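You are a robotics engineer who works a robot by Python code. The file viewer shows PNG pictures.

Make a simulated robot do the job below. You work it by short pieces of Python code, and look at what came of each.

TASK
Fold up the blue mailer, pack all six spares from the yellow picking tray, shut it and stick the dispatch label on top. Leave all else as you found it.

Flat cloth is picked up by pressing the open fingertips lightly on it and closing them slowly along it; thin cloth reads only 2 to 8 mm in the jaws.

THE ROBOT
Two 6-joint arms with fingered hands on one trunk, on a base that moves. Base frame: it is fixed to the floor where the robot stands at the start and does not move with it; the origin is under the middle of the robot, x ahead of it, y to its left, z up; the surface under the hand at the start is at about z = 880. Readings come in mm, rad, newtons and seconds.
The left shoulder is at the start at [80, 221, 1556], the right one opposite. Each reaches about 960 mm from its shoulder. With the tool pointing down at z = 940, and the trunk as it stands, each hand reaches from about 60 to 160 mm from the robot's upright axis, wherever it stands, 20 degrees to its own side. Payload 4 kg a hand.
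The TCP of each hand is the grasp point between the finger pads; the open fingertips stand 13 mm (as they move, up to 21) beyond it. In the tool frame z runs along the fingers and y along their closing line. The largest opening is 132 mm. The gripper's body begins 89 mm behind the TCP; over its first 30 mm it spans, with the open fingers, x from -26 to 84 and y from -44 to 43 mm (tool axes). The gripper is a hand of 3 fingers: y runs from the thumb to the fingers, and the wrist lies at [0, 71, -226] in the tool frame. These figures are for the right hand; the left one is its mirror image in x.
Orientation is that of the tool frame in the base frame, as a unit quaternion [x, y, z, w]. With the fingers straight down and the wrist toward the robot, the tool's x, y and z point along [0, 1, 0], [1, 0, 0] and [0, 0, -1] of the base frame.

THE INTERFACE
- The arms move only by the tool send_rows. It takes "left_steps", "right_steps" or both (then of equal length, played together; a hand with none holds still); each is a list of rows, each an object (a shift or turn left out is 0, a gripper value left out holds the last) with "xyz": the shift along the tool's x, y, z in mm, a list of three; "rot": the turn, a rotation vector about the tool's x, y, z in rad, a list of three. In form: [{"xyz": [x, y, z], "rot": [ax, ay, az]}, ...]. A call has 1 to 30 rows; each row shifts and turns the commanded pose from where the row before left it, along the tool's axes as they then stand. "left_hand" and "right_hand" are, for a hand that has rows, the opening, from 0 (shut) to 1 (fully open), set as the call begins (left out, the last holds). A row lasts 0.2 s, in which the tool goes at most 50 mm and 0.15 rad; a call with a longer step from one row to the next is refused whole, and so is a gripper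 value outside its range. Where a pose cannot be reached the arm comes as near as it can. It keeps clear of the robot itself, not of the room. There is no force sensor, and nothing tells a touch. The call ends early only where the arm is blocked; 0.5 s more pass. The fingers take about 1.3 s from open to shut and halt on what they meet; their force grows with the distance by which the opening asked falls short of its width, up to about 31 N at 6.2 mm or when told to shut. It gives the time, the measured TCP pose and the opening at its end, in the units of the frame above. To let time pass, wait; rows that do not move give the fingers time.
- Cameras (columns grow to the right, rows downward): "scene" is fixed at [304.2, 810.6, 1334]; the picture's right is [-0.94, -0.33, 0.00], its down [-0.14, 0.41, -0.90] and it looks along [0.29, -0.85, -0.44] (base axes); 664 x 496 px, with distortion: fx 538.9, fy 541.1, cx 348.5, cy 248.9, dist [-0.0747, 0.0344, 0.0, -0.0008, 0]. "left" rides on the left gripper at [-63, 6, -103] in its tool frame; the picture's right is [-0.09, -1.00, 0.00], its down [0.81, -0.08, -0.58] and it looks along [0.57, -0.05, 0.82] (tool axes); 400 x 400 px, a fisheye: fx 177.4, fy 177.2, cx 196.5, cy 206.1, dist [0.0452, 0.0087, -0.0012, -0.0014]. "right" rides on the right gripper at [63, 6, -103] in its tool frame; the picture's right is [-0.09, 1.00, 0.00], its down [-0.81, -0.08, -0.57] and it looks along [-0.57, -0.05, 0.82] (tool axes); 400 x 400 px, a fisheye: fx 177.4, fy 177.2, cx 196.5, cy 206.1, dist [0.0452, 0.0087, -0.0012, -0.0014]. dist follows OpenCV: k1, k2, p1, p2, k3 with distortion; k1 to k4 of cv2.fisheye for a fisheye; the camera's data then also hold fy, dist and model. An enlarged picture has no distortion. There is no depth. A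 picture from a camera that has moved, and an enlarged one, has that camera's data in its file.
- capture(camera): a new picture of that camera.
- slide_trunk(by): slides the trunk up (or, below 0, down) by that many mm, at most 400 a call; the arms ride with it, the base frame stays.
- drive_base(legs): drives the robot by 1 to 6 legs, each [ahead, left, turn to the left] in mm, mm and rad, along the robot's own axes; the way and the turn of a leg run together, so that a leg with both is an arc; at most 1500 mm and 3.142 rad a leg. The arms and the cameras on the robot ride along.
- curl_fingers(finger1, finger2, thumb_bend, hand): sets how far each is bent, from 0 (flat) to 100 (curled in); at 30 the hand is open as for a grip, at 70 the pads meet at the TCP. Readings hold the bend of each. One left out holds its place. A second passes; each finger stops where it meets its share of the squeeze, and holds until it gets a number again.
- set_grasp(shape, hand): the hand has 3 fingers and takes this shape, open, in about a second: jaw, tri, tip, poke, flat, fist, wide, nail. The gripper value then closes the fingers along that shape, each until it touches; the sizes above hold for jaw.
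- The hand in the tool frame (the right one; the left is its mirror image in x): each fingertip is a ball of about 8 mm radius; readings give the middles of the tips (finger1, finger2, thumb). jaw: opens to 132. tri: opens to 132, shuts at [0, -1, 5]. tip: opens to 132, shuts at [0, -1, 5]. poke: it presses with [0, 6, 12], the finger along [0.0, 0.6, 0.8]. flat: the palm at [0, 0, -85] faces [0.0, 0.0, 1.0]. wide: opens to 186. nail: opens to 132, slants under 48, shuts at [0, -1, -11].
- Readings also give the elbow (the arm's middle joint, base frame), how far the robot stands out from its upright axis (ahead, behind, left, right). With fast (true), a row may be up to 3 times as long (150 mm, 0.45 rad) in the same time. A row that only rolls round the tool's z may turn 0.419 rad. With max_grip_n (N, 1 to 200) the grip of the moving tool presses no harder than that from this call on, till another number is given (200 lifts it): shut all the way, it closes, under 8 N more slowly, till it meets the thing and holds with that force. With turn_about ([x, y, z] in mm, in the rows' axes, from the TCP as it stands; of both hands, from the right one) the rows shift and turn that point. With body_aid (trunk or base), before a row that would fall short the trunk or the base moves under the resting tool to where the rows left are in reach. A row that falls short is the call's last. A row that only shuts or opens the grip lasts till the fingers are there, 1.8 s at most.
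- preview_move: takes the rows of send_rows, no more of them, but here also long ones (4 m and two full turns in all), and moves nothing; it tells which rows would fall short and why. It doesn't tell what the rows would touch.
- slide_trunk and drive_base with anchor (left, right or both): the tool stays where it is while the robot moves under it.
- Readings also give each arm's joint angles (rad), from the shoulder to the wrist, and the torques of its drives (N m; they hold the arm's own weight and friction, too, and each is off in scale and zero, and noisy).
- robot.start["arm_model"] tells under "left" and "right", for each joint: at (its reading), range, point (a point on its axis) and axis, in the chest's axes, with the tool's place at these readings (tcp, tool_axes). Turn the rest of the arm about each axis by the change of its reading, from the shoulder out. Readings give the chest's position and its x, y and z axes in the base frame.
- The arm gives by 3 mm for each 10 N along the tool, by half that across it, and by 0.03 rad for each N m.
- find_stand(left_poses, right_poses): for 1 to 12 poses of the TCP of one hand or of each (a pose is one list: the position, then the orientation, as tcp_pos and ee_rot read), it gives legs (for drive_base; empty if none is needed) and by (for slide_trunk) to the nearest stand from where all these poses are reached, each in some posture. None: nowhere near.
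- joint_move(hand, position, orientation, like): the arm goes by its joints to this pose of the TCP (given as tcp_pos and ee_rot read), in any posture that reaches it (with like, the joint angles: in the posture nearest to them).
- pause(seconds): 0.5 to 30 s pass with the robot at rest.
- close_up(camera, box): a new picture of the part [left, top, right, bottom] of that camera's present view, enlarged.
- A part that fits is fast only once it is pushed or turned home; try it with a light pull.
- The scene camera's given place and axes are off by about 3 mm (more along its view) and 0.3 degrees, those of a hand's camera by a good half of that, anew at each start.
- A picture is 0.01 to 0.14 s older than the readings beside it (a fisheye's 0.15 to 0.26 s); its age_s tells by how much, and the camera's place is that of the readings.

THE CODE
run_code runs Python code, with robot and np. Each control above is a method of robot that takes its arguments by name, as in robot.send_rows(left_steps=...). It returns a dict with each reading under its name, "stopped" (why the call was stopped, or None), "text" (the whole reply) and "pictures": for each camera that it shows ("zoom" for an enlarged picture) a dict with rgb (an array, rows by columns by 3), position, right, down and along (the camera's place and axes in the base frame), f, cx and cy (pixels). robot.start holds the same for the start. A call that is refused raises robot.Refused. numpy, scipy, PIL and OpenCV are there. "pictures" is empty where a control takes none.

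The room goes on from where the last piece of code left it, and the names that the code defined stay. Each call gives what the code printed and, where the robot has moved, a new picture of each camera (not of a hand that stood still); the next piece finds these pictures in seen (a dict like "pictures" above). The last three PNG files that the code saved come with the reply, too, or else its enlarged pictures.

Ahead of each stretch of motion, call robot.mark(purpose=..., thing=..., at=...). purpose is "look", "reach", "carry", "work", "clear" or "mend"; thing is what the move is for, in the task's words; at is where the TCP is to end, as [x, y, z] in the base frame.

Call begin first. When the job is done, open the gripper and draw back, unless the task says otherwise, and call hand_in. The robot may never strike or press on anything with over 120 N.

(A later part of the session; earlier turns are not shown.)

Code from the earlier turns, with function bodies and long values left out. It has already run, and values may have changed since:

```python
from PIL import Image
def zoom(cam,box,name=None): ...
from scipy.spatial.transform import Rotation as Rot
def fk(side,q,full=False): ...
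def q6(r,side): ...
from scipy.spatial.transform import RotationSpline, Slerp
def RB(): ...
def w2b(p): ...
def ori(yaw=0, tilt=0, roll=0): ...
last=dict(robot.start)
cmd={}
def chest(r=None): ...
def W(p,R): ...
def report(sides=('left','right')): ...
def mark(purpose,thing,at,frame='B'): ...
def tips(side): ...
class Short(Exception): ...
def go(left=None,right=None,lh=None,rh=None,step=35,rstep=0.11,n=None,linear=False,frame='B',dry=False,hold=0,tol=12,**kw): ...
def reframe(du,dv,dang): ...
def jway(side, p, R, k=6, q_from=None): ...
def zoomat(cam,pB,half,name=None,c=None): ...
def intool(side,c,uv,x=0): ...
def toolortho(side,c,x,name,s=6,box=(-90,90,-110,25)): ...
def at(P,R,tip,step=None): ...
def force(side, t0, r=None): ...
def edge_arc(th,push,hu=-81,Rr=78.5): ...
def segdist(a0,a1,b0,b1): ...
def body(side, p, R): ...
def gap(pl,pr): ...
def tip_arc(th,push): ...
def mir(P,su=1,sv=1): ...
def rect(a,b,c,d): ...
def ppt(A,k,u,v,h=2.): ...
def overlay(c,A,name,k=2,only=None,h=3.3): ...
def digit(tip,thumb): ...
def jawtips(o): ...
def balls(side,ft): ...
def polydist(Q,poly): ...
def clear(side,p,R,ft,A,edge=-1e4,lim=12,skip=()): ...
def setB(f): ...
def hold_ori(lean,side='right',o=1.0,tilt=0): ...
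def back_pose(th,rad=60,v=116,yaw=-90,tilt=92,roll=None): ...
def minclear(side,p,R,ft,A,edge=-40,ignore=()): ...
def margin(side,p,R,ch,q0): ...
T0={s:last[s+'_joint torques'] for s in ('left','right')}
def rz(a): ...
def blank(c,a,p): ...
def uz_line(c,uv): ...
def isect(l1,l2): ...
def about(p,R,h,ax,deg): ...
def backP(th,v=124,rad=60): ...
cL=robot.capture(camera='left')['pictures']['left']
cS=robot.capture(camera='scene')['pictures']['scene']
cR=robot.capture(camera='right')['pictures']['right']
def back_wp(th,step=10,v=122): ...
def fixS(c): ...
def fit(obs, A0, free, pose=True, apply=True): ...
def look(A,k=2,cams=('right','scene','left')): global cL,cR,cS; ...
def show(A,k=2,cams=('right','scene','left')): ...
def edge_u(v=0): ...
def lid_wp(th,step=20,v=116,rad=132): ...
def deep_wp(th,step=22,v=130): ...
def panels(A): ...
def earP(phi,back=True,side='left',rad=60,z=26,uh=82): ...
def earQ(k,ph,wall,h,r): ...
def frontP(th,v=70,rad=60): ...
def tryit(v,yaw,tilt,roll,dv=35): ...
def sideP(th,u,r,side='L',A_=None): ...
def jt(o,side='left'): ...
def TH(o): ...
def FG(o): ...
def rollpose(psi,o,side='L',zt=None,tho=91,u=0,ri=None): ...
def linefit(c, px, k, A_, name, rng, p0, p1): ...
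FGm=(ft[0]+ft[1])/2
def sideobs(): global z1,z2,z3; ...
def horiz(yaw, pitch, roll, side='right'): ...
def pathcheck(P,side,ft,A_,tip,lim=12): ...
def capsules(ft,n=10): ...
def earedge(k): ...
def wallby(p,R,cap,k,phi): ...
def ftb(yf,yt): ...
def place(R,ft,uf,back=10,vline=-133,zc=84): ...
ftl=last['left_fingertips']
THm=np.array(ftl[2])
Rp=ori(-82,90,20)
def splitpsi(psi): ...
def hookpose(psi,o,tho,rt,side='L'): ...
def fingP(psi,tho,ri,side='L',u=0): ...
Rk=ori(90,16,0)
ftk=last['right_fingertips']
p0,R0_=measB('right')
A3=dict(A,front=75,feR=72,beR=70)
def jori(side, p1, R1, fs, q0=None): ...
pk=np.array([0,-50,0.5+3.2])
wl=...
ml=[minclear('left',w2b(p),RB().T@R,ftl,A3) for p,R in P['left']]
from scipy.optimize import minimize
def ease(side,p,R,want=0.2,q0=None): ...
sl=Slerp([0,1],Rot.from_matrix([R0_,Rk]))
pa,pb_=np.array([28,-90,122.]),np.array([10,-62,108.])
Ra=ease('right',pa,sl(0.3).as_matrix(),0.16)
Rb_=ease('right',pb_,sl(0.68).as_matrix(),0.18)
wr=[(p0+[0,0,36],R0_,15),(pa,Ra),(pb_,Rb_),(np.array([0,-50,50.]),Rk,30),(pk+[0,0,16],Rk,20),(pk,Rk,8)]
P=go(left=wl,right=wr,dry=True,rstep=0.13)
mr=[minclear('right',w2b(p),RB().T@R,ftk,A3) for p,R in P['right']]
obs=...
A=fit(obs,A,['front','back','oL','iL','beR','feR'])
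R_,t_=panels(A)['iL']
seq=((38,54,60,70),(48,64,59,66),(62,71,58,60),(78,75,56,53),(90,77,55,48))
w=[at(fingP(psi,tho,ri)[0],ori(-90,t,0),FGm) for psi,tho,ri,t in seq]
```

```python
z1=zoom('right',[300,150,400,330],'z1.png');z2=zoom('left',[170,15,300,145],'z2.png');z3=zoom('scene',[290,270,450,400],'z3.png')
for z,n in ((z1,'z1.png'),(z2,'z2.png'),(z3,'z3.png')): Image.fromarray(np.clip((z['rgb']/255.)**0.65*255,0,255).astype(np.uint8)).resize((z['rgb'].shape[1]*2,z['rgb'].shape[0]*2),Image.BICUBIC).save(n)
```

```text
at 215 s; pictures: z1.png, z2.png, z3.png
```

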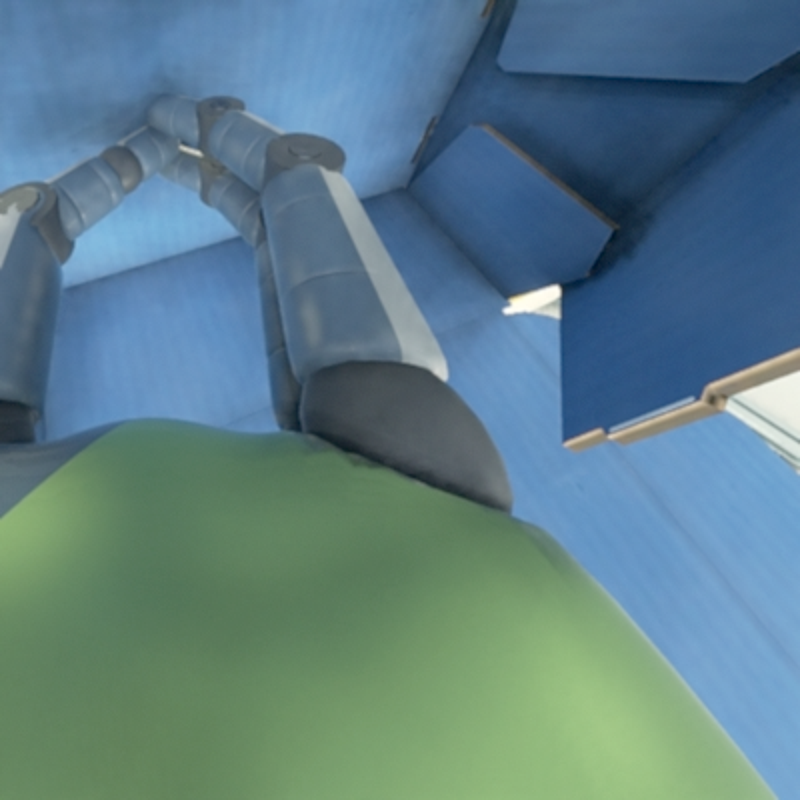

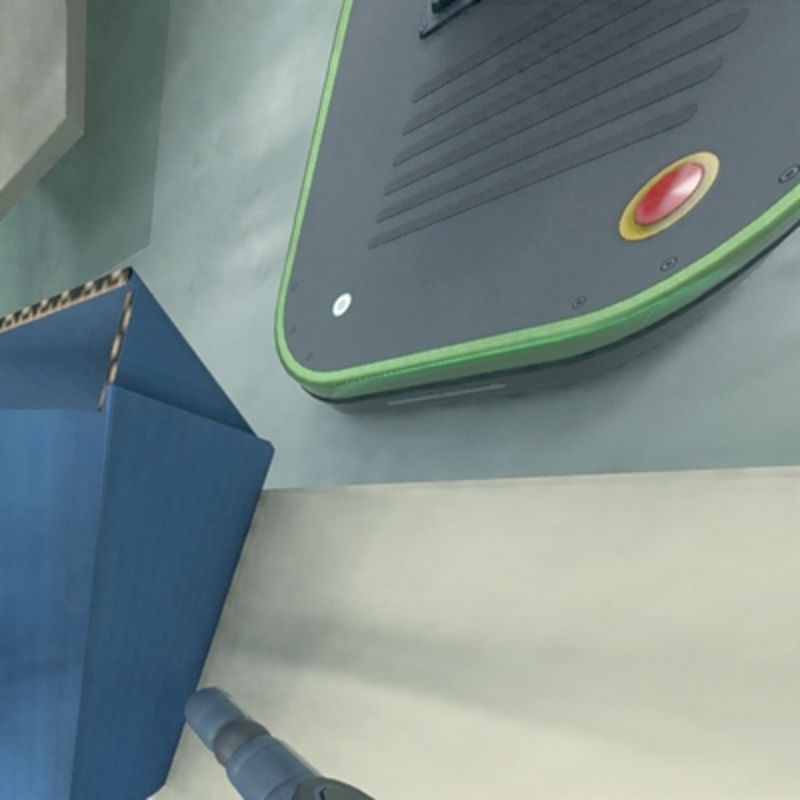

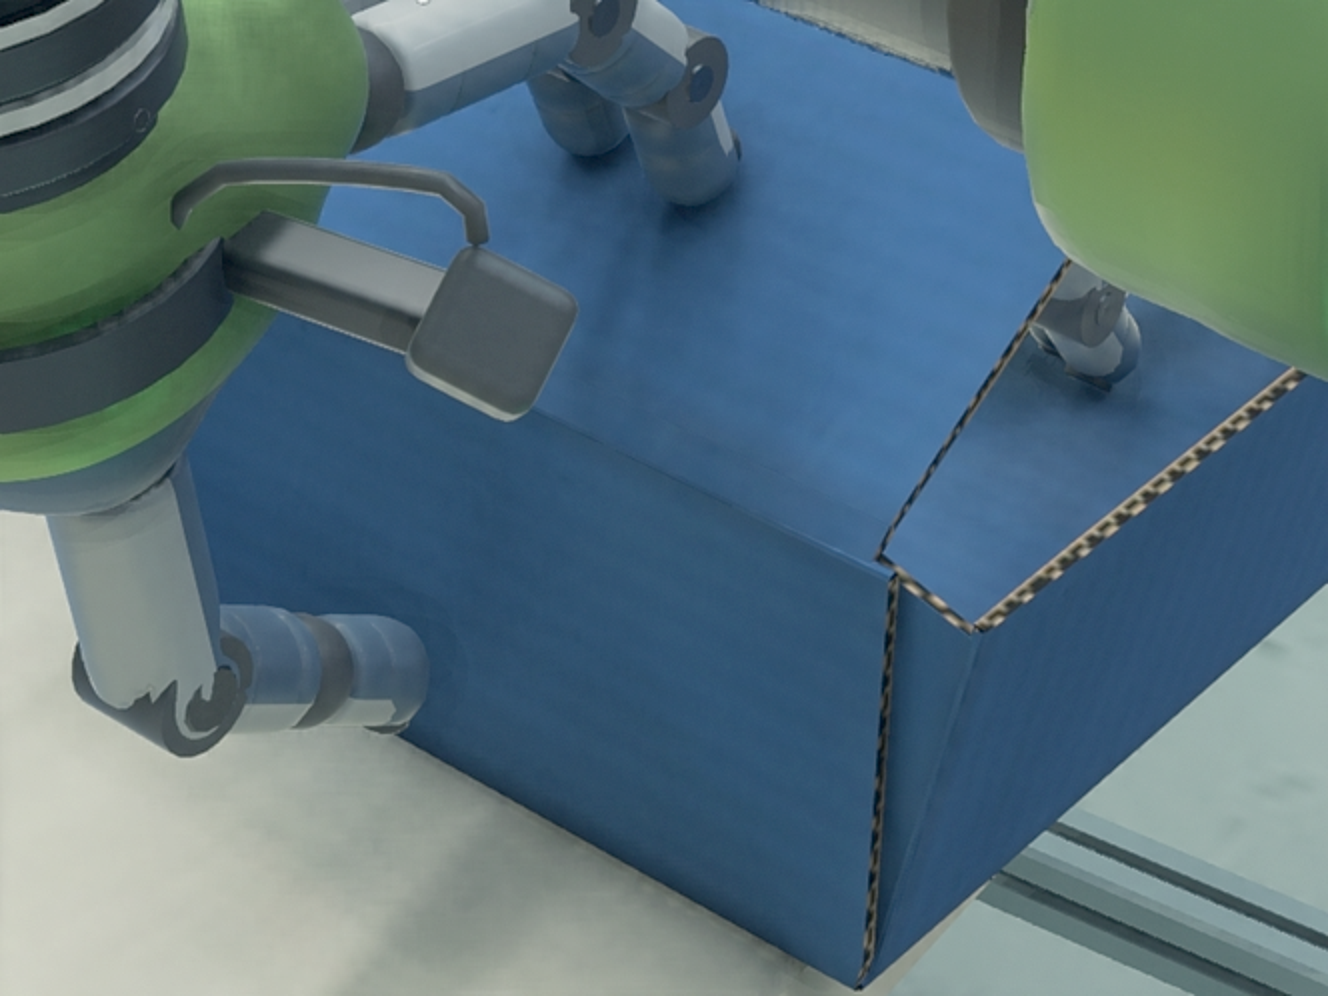

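```python
obs=[(z3,2,(896,575),'oL',-83,206,1),(z3,2,(860,990),'oL',-83,126,1),(z3,2,(977,633),'front',-160,123,1.5),(z3,2,(879,558),'iL',-78,213,1),(z2,2,(112,385),'oL',-83,206,0.5),(z2,2,(273,445),'oL',-83,126,0.5),(z2,2,(131,269),'front',-160,123,1),
 (z1,2,(565,446),'iL',75,290,1.5),(z1,2,(561,286),'iL',78,213,3),(z1,2,(612,230),'beL',141,201,3),(z1,2,(481,126),'beL',88,201,3),(z1,2,(587,274),'beL',154,177,3),(z1,2,(745,82),'feL',-141,201,3),(z1,2,(503,70),'feL',-88,201,3),(z1,2,(408,188),'base',81,123,3),(z1,2,(506,302),'back',160,123,3),
 (cL,2,(186,163),'iL',-75,290,0.5),(cL,2,(238,480),'iL',75,290,0.5),(cS,2,(439,438),'wL',287,186)]
A=fit(obs,dict(A,oL=92,sL=32,iL=32,beL=100,feL=95),['front','back','oL','sL','iL','beL','feL'],apply=False)
R_,t_=panels(A)['iL'];print((tips('left')[:2].mean(0)-t_)@R_)
for k,s in (('feL',-1),('beL',1)):
    for p in ((154,177),): P_=ppt(A,k,s*p[0],p[1]);print(k,P_.round(1),((P_-t_)@R_).round(1))
```

```text
pose [1.  2.1 0.6] {'back': 70.1, 'lid': -4.0, 'beL': 104.6, 'wL': 0.6, 'front': 77.1, 'feL': 93.9, 'oL': 90.2, 'sL': 64.3, 'iL': -1.2, 'feR': 63.2, 'beR': 67.8} res [2.9 0.8 0.6 4.4 2.1 2.  2.5 2.7 1.8 1.9 0.1 0.9 2.1 3.1 3.1 0.6 0.6 1.8 2.3]
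[ -1.2 254.9  -6.3]
feL [-44.8 119.3  85.2] [-44.8 213.1   1.9]
beL [ 56.7 109.4  88.4] [ 56.7 223.5   3.4]
at 215 s; pictures: none, as the robot has not moved
```

```python
reframe(0.8,1.5,0.5)
w=[at([0,98,103],ori(-90,47,0),FGm),at([0,102,95],ori(-90,45,0),FGm)]
go(left=w,step=6)
print(tips('left'),force('left',T0['left']))
A.update(oL=80,sL=60,iL=35)
def snap3():
    global z1,z2,z3
    z1=zoom('right',[300,150,400,330]);z2=zoom('left',[130,15,300,185]);z3=zoom('scene',[290,270,450,400])
    for z,n in ((z1,'z1.png'),(z2,'z2.png'),(z3,'z3.png')): Image.fromarray(np.clip((z['rgb']/255.)**0.65*255,0,255).astype(np.uint8)).resize((z['rgb'].shape[1]*2,z['rgb'].shape[0]*2),Image.BICUBIC).save(n)
look(A);snap3()
```

```text
left margin 0.41 (joint 4, row 0) err 0.000 maxstep 0.02 end [-0.03, 0.12, 1.45, 0.09, -1.59, -1.63]
rows 4
  left B [ -0.8 138.5  68. ] err [-0.6 -0.5  3.4] rot [-0.9 -0.1 -0.1] grip 82.8 bend [44.0, 44.0, 46.0] t 216.3
[[-13.1  99.2 101.2]
 [ 10.8  99.8 101.7]
 [ -1.1 170.2  29.6]] [-0.1 -4.5  9.5]
at 216 s; pictures: scene, left, z1.png, z2.png, z3.png
```

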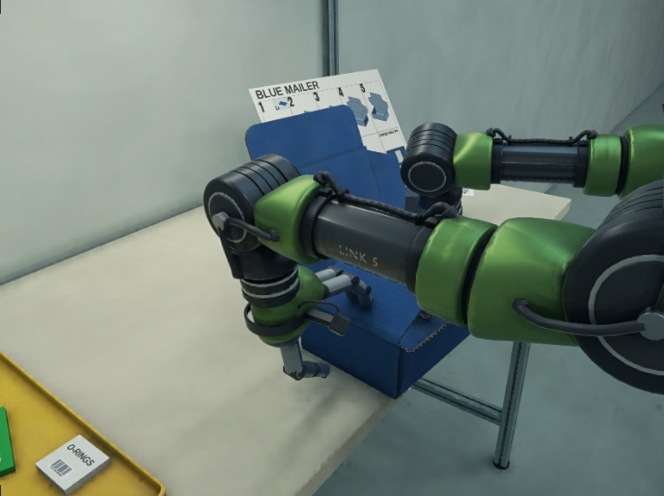

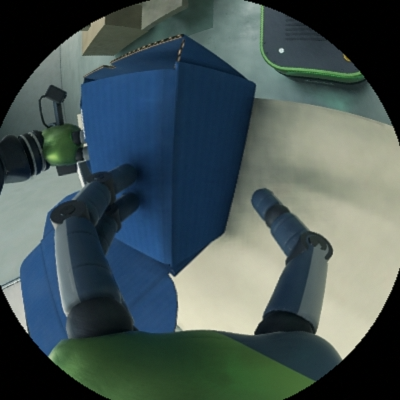

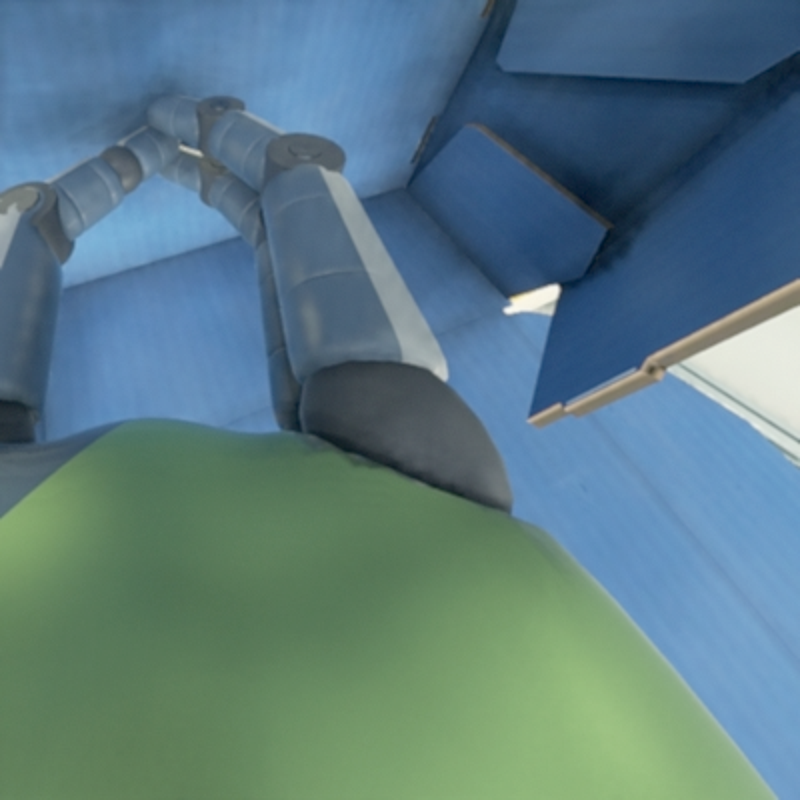

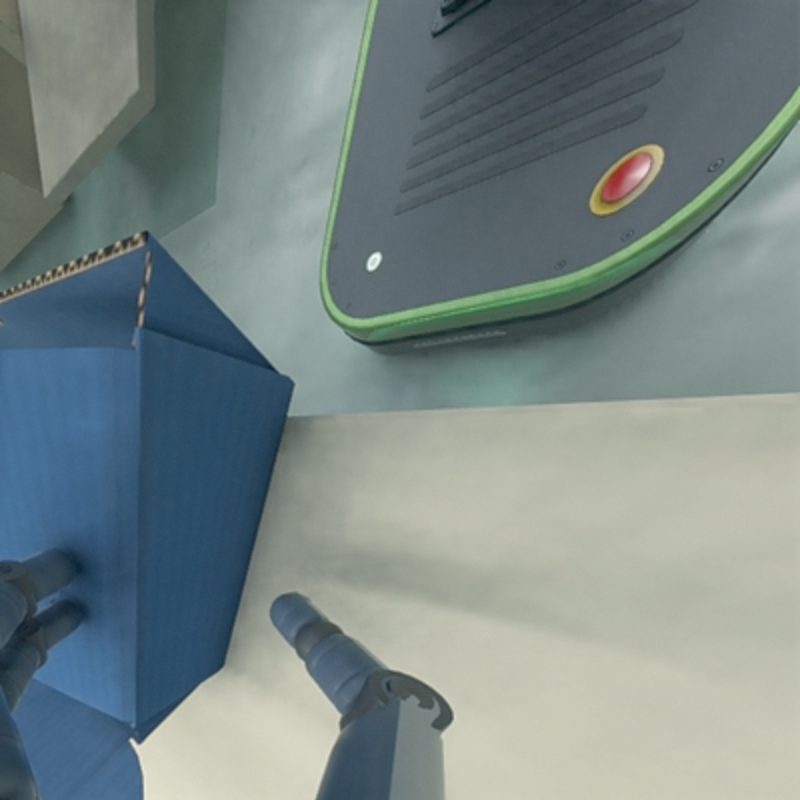

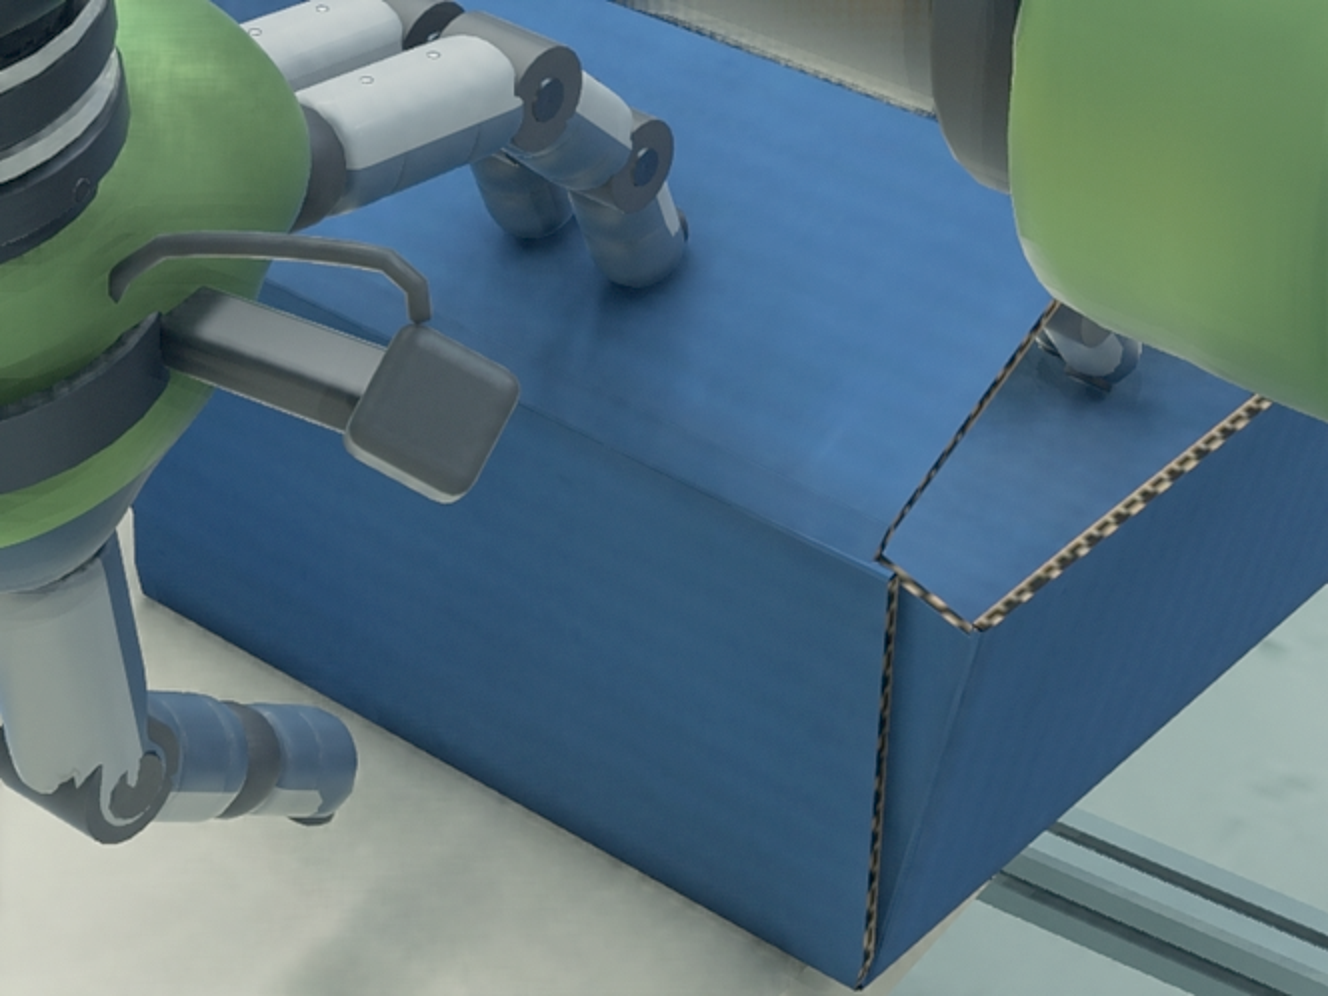

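```python
go(left=[at([0,99,83],ori(-90,44,0),FGm)],step=4,hold=1,tol=16)
print(tips('left'),force('left',T0['left']))
look(A);snap3()
```

```text
left margin 0.43 (joint 4, row 0) err 0.000 maxstep 0.01 end [-0.05, 0.12, 1.43, 0.07, -1.56, -1.61]
rows 4
  left B [ -1.  138.8  64.2] err [-0.8  2.4 10.9] rot [-2.2 -0.6 -0.3] grip 82.7 bend [44.0, 44.0, 46.0] t 217.7
[[-13.2 100.2  97.2]
 [  9.6  98.9  98.2]
 [ -0.7 170.4  25.6]] [-1.8 -2.9 24.4]
at 218 s; pictures: scene, left, z1.png, z2.png, z3.png
```

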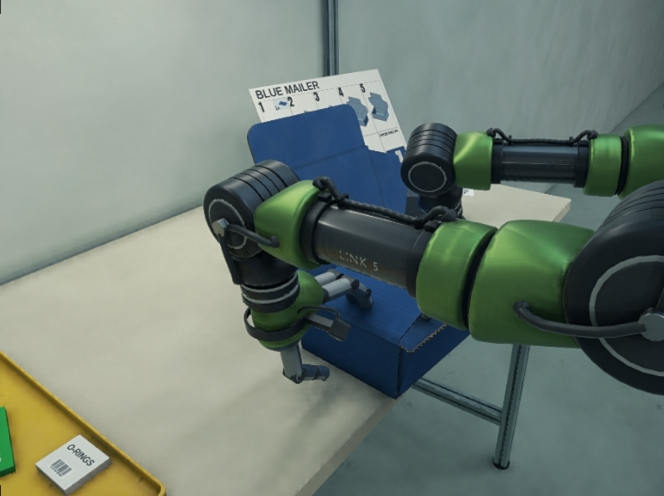

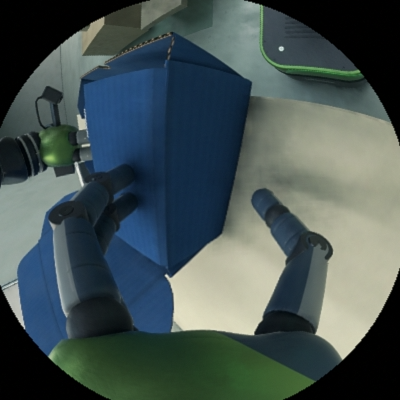

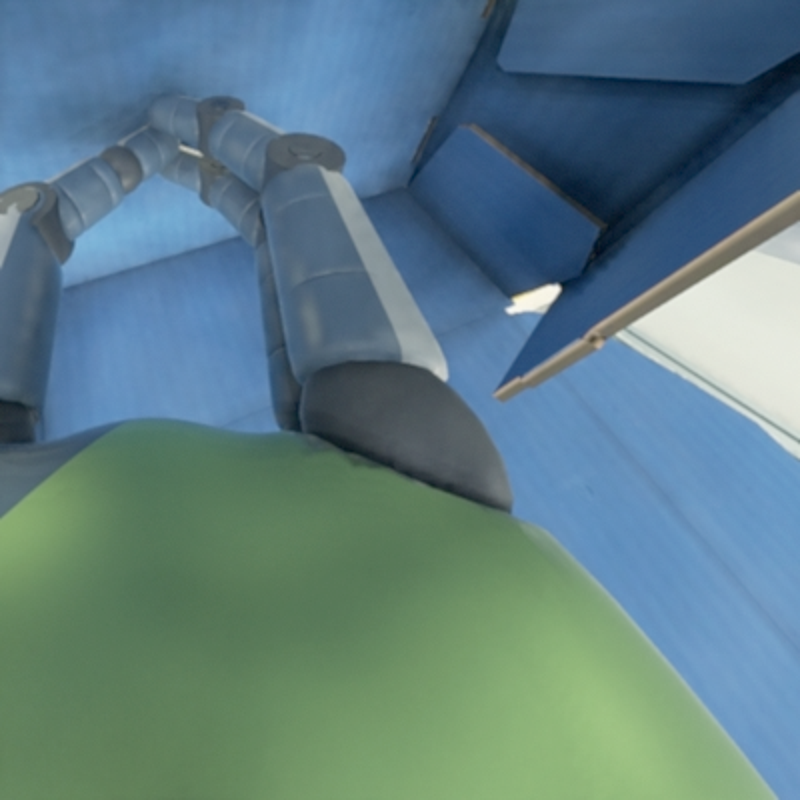

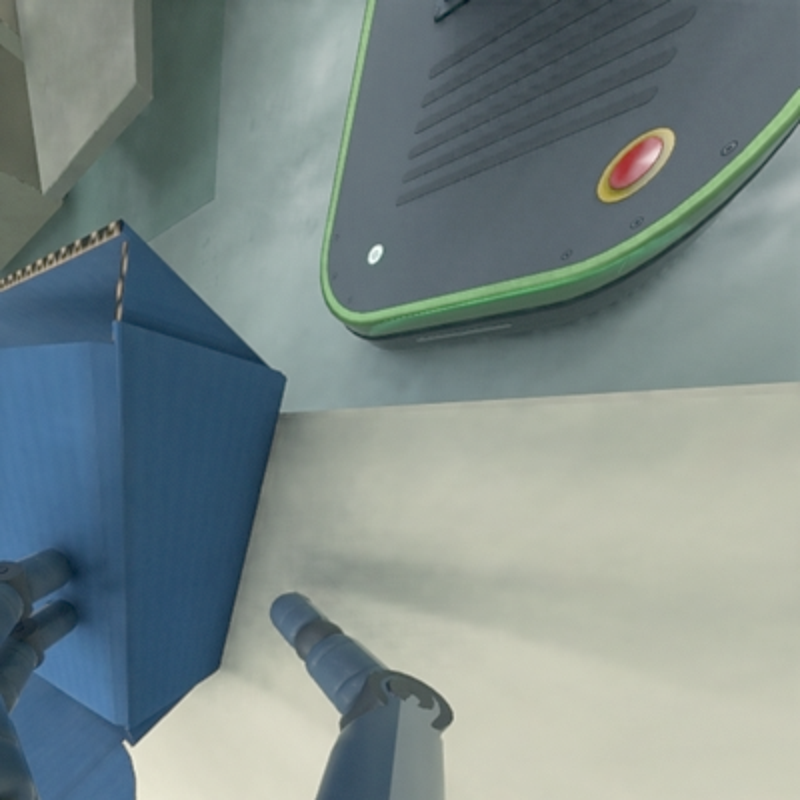

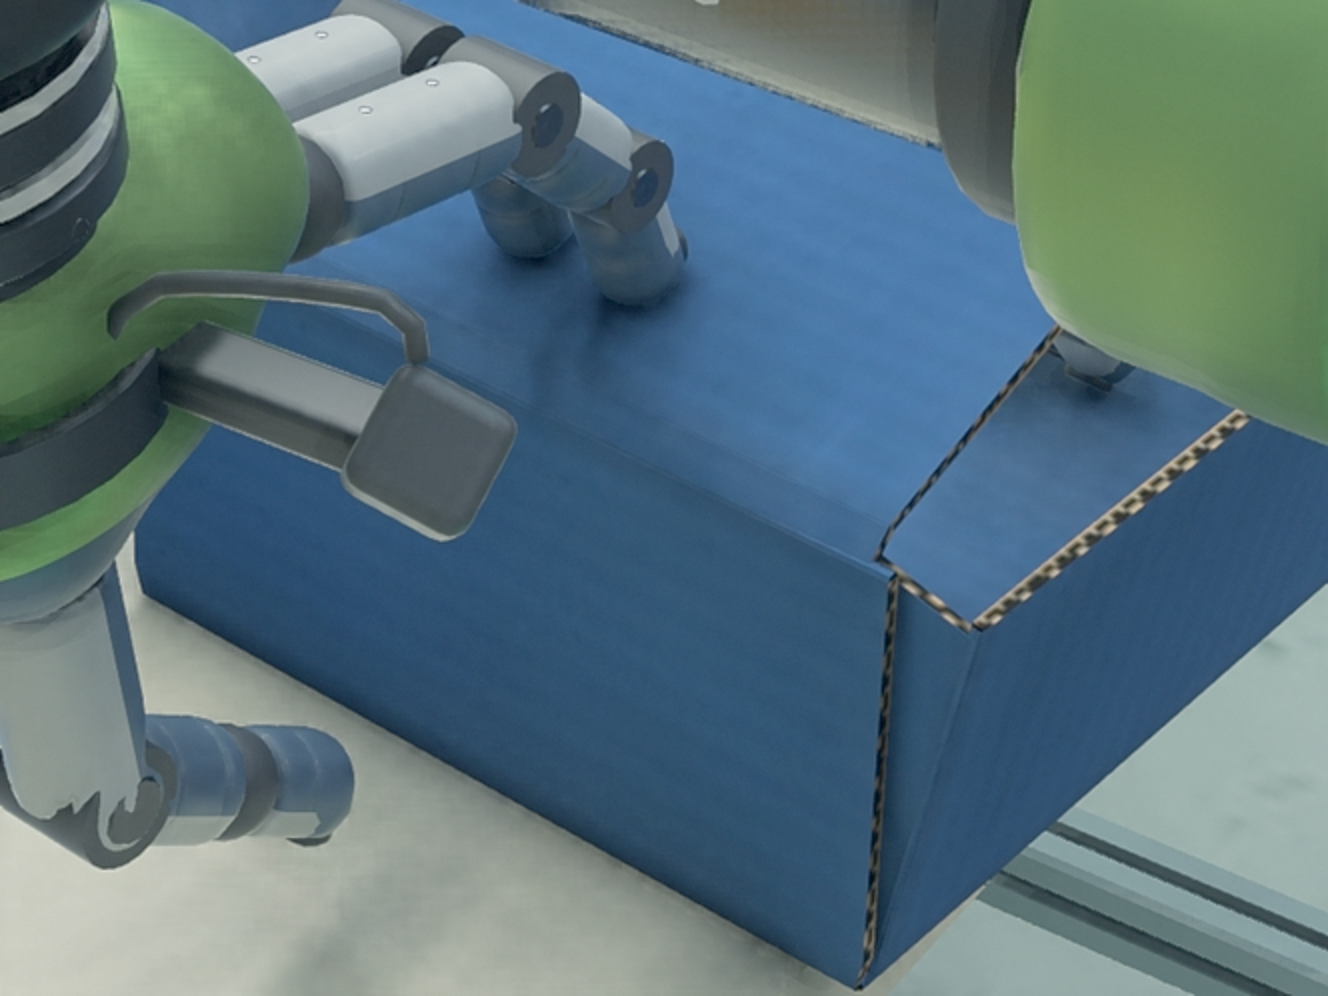

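```python
A.update(oL=90.2,sL=52,iL=25,beL=110,back=72,front=77)
Rk2=ori(90,30,0)
wr=[(np.array([-3,-48,45.]),Rk,22),(np.array([-25,-35,112.]),Rk),(np.array([-105,-5,115.]),Rk2),(np.array([-128,10,90.]),Rk2,25),(np.array([-127,12,56.]),Rk2,20),(np.array([-115,12,56.]),Rk2,10),(np.array([-102.5,12,56.]),Rk2,6)]
P=go(right=wr,dry=True);pathcheck(P,'right',ftk,A,np.zeros(3),lim=15)
print(clear('right',*wr[-1][:2],ftk,dict(A,front=90)))
```

```text
right margin 0.03 (joint 4, row 3) err 0.000 maxstep 0.13 end [-0.47, -0.12, 1.76, -0.15, -1.73, -1.03]
rows 13 every row is in reach
right fingertips at the last pose, as now bent (base frame): [[352.0, 220.0, 937.0], [374.0, 211.0, 937.0], [361.0, 210.0, 937.0]]
0 [ -3. -49.  23.] f12-base:8 f22-base:9 th2-base:9 f12-table:11 f22-table:12 th2-table:12 110
1 [ -3. -48.  48.]  106
2 [-11. -43.  87.]  103
3 [-25. -35. 112.]  103
4 [-55. -24. 114.]  105
5 [-93. -10. 115.]  116
6 [-116.    2.  110.]  121
7 [-128.   10.   89.] f22-front:10 119
8 [-128.   11.   65.] f21-front:7 f22-front:7 115
9 [-125.   12.   56.] f21-front:4 f22-front:4 th0-front:14 th1-front:14 112
10 [-114.   12.   56.] f21-front:-7 f22-front:-7 th0-front:3 th1-front:3 th2-front:8 104
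11 [-107.   12.   56.] f22-front:-9 f21-front:-8 th0-front:-4 th1-front:-3 th2-front:1 f11-front:10 99
12 [-103.   12.   56.] th0-front:-8 th1-front:-8 f22-front:-7 f21-front:-4 th2-front:-4 f11-front:5 96
f21-front:-2 f22-front:-1 th0-front:9 th1-front:9 th2-front:11
at 218 s; pictures: scene
```

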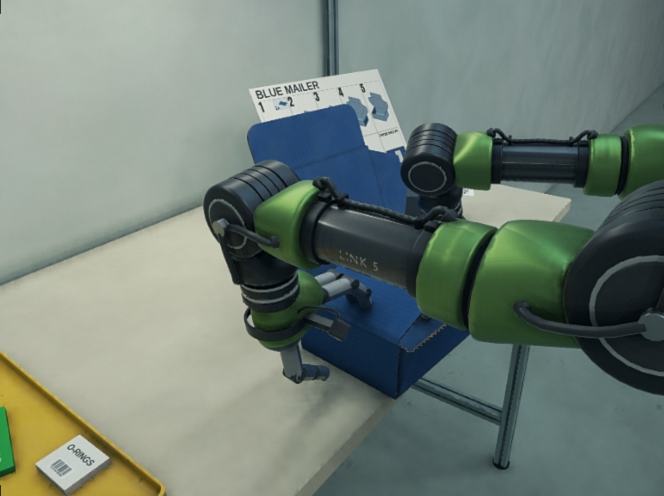

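```python
wr[1]=(np.array([-25,-35,110.]),ori(90,26,-3))
wr[-1]=(np.array([-101,12,56.]),Rk2,6)
mark('work','mailer front wall',wr[-1][0])
go(right=wr)
print(tips('right'),force('right',T0['right']));report(['left'])
look(dict(A,front=90),cams=('right','scene','left'))
```

```text
right margin 0.11 (joint 4, row 6) err 0.000 maxstep 0.16 end [-0.46, -0.12, 1.76, -0.15, -1.73, -1.04]
rows 14
  right B [-103.2   11.5   56.9] err [-2.2 -0.5  0.9] rot [-0.2  0.   0.4] grip 0.0 bend [72.0, 72.0, 70.0] t 221.2
[[-115.2   17.3   55.4]
 [ -91.3   18.3   55.4]
 [-103.2   11.6   54.9]] [-0.5 -2.2  2. ]
  left B [ -1.2 135.9  58.9] err [-1.  -0.5  5.6] rot [-0.8 -0.  -0.1] grip 75.9 bend [48.0, 48.0, 46.0] t 221.2
at 221 s; pictures: scene, right, left, a1.png, a2.png, a3.png
```

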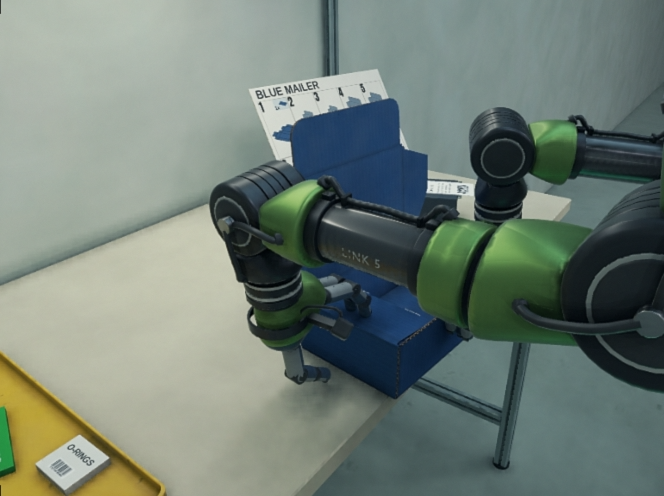

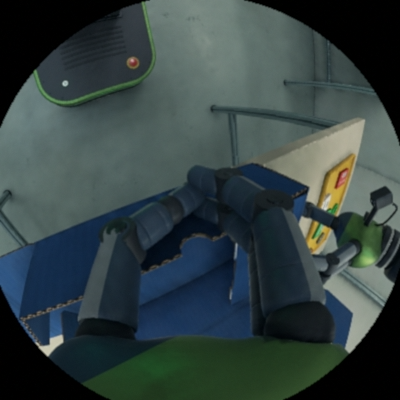

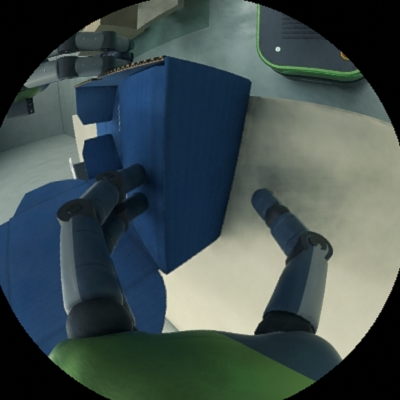

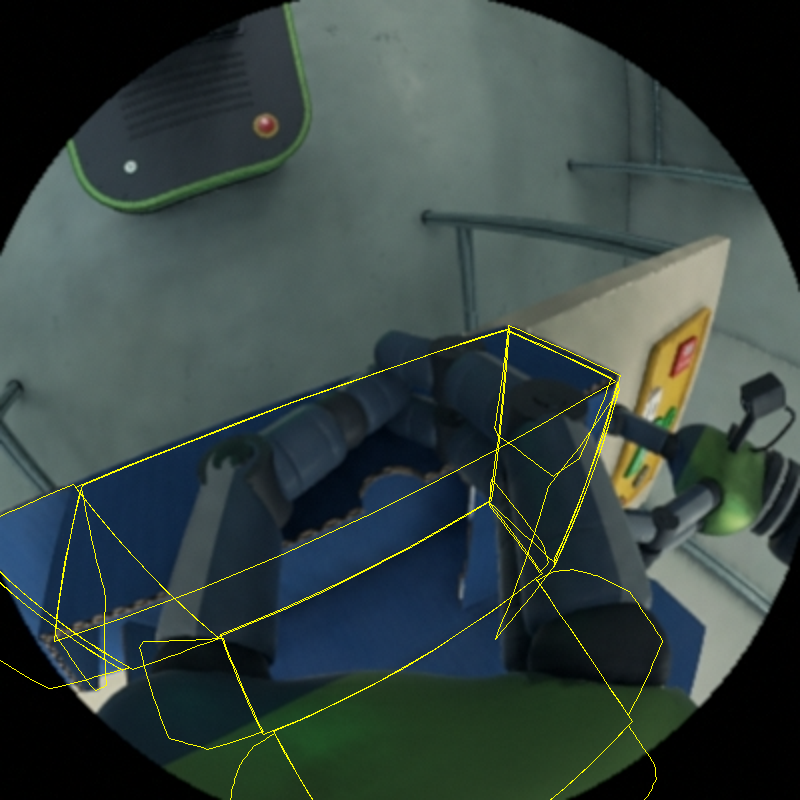

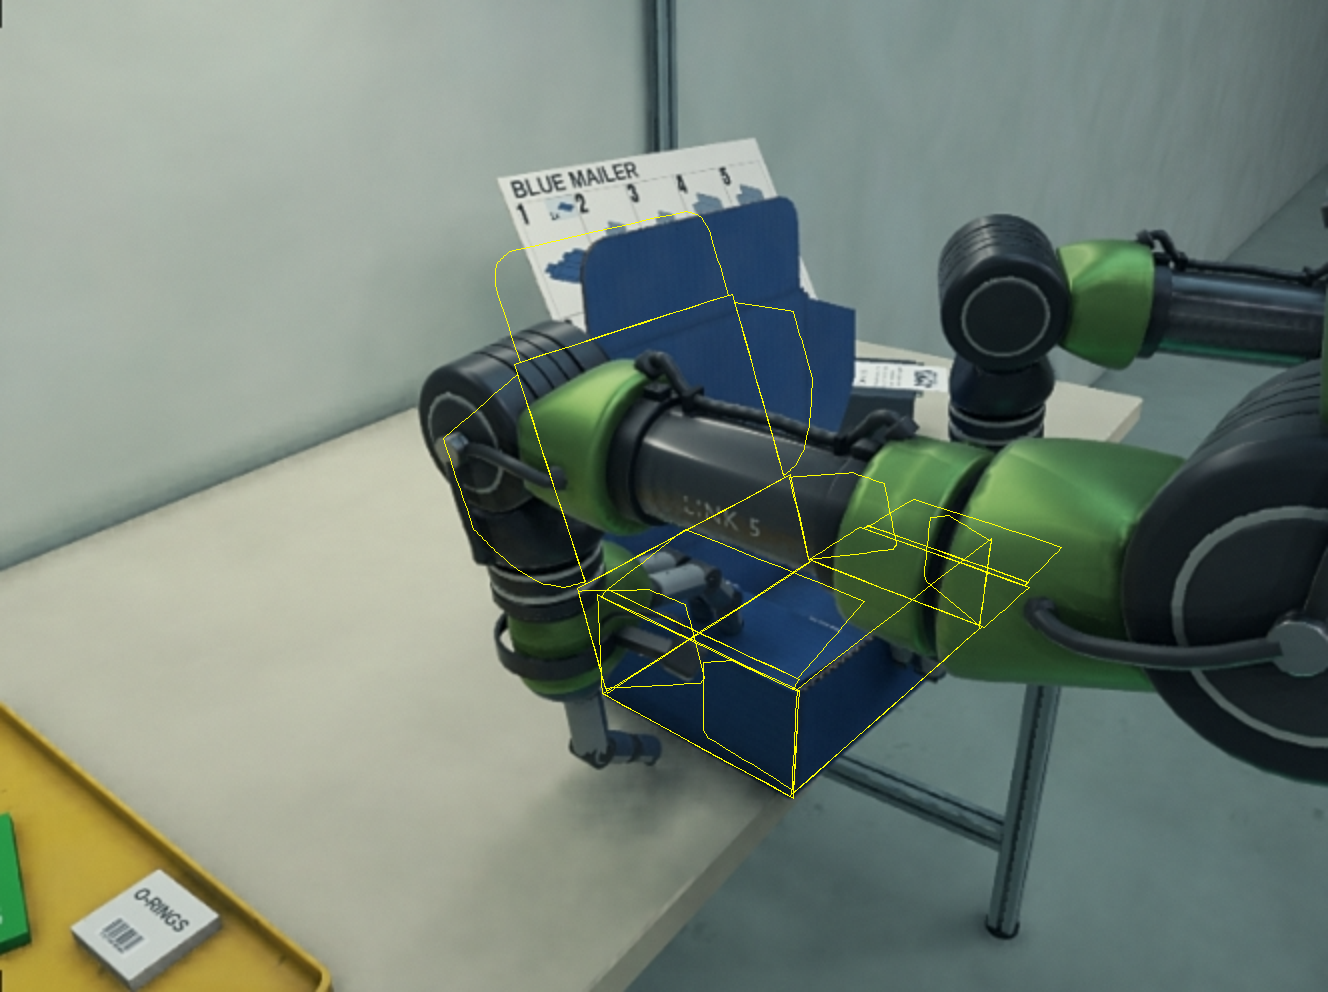

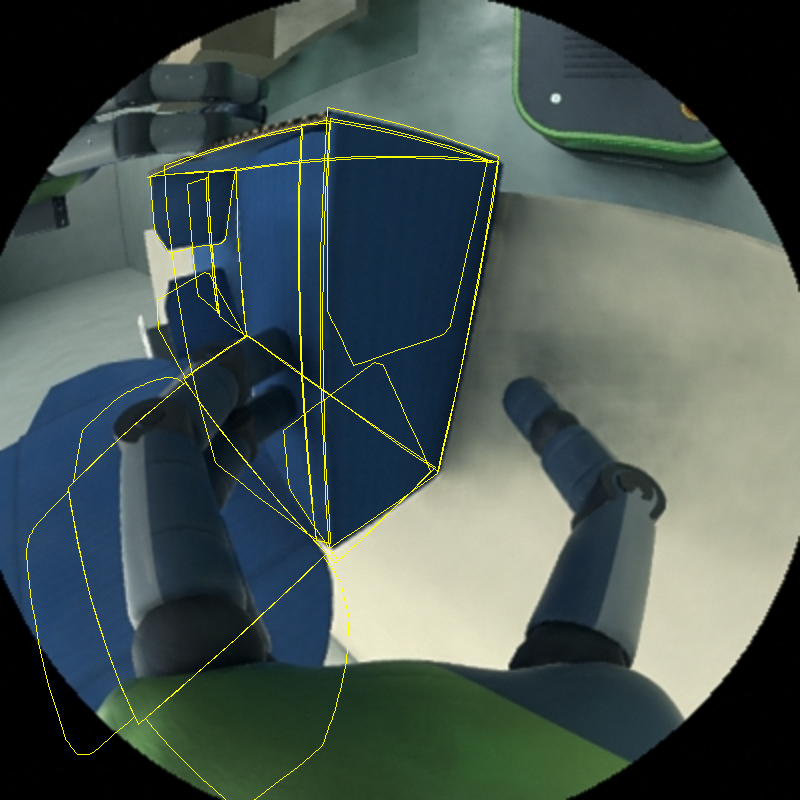

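```python
A.update(front=88,back=86,beL=92,feL=90)
o=0.4
w=[at([0,100,74],ori(-90,40,0),FG(o),8),at([0,91,67],ori(-90,35,0),FG(o),8)]
print(gap(W(*w[-1][:2]),cmd['right']))
mark('work','mailer left side',w[-1][0])
go(left=w,lh=o,max_grip_n=20)
print(tips('left'),force('left',T0['left']))
A.update(oL=90,sL=65,iL=65)
look(A,cams=('right','scene','left'))
```

```text
(82, 'fing', 'fing')
left margin 0.41 (joint 4, row 1) err 0.000 maxstep 0.08 end [-0.16, 0.12, 1.47, -0.09, -1.6, -1.5]
rows 2
  left B [  2.1 123.3  59.8] err [2.1 1.  8.6] rot [-1.1 -0.2 -0. ] grip 68.0 bend [48.0, 48.0, 51.0] t 222.1
[[-10.2  85.4  82.5]
 [ 14.   85.1  83. ]
 [  2.8 154.1  32.1]] [-1.2 -0.6 16.7]
at 222 s; pictures: scene, left, a1.png, a2.png, a3.png
```

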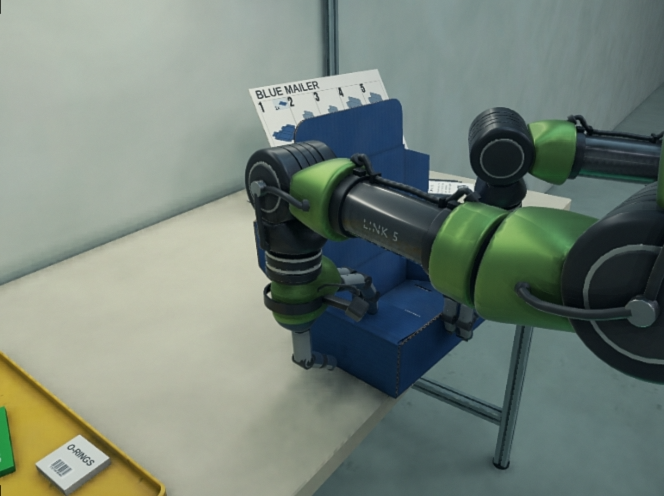

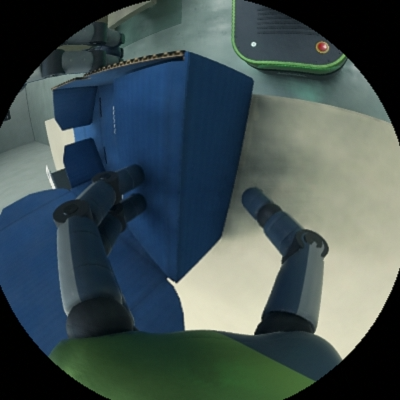

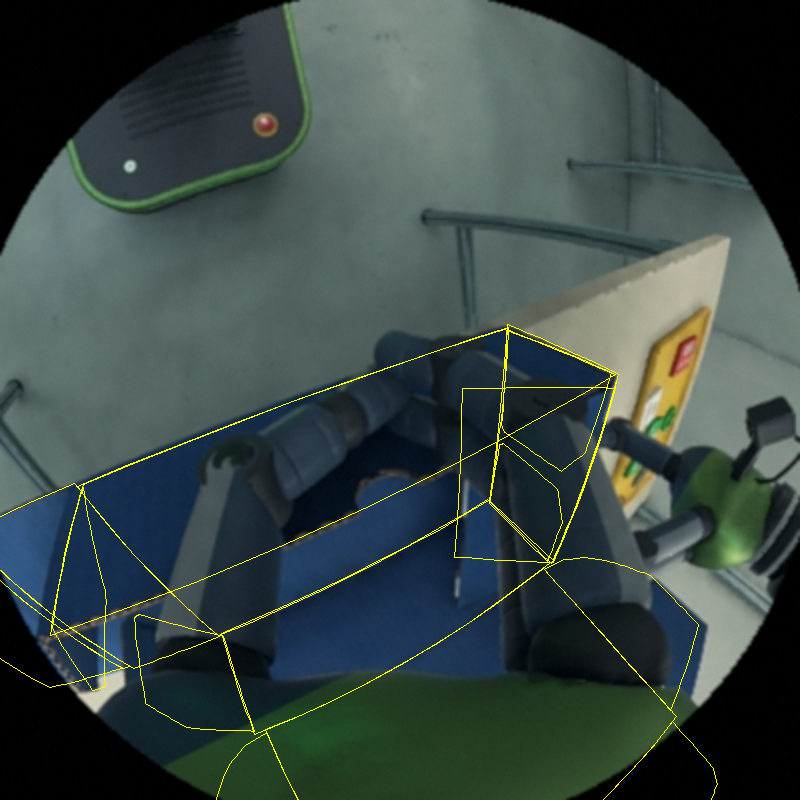

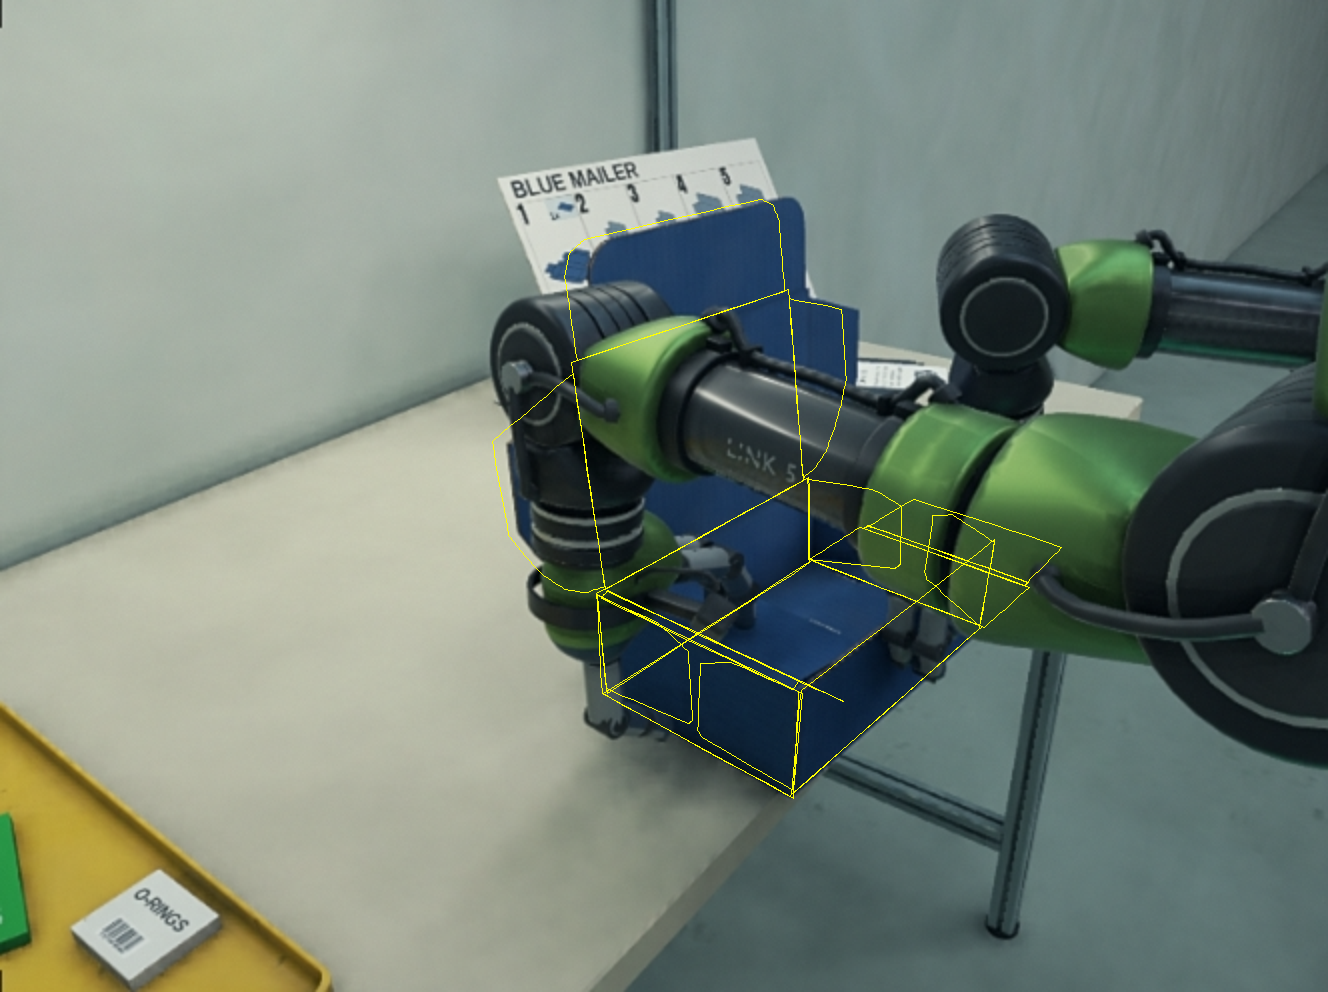

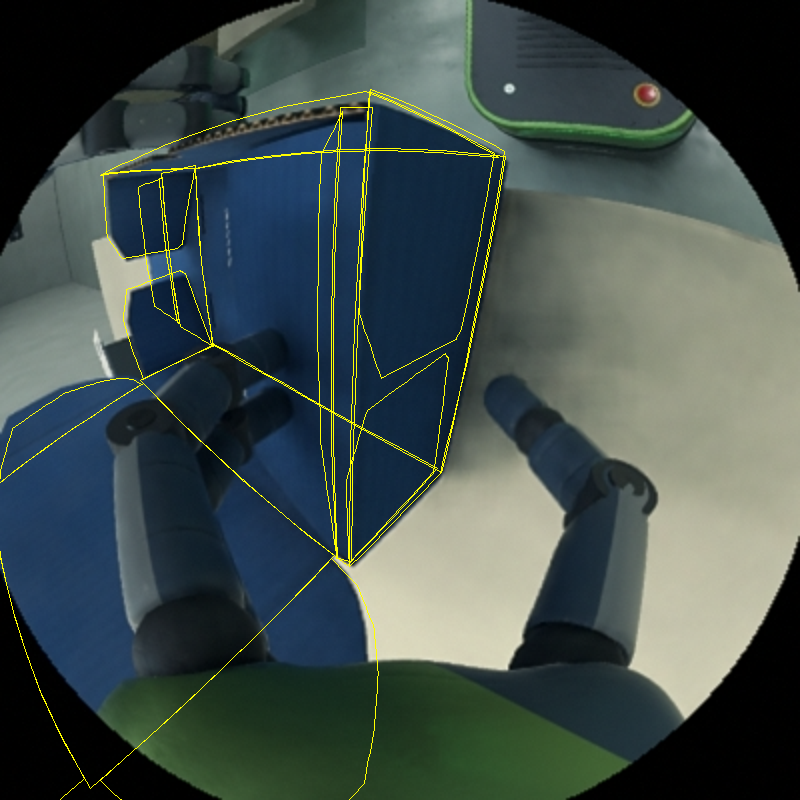

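```python
pr=(w2b(cmd['right'][0])+[-2.5,0,0],Rk2)
mark('mend','mailer left side',at([0,87,92],ori(-90,38,0),FG(o))[0])
go(left=[at([0,87,92],ori(-90,38,0),FG(o),7)],right=[pr],hold=2)
print(tips('left'),force('left',T0['left']))
look(dict(A,sL=45,iL=45,back=82),cams=('right','scene','left'))
```

```text
left margin 0.36 (joint 4, row 3) err 0.000 maxstep 0.02 end [-0.15, 0.11, 1.53, -0.04, -1.65, -1.52]
right margin 0.27 (joint 4, row 3) err 0.000 maxstep 0.00 end [-0.47, -0.14, 1.78, -0.15, -1.74, -1.03]
rows 6
  left B [ -0.2 115.8  75. ] err [-0.2 -1.6  0.4] rot [-0.1  0.3 -0.1] grip 52.8 bend [54.0, 54.0, 54.0] t 224.3
  right B [-104.    12.    57.7] err [-0.5  0.   1.7] rot [-0.2  0.2  0.3] grip 0.0 bend [72.0, 72.0, 70.0] t 224.3
[[-11.5  84.1  92.6]
 [ 11.8  85.7  92.9]
 [ -0.4 141.1  49.9]] [-0.5 -2.2  1.4]
at 225 s; pictures: scene, left, a1.png, a2.png, a3.png
```

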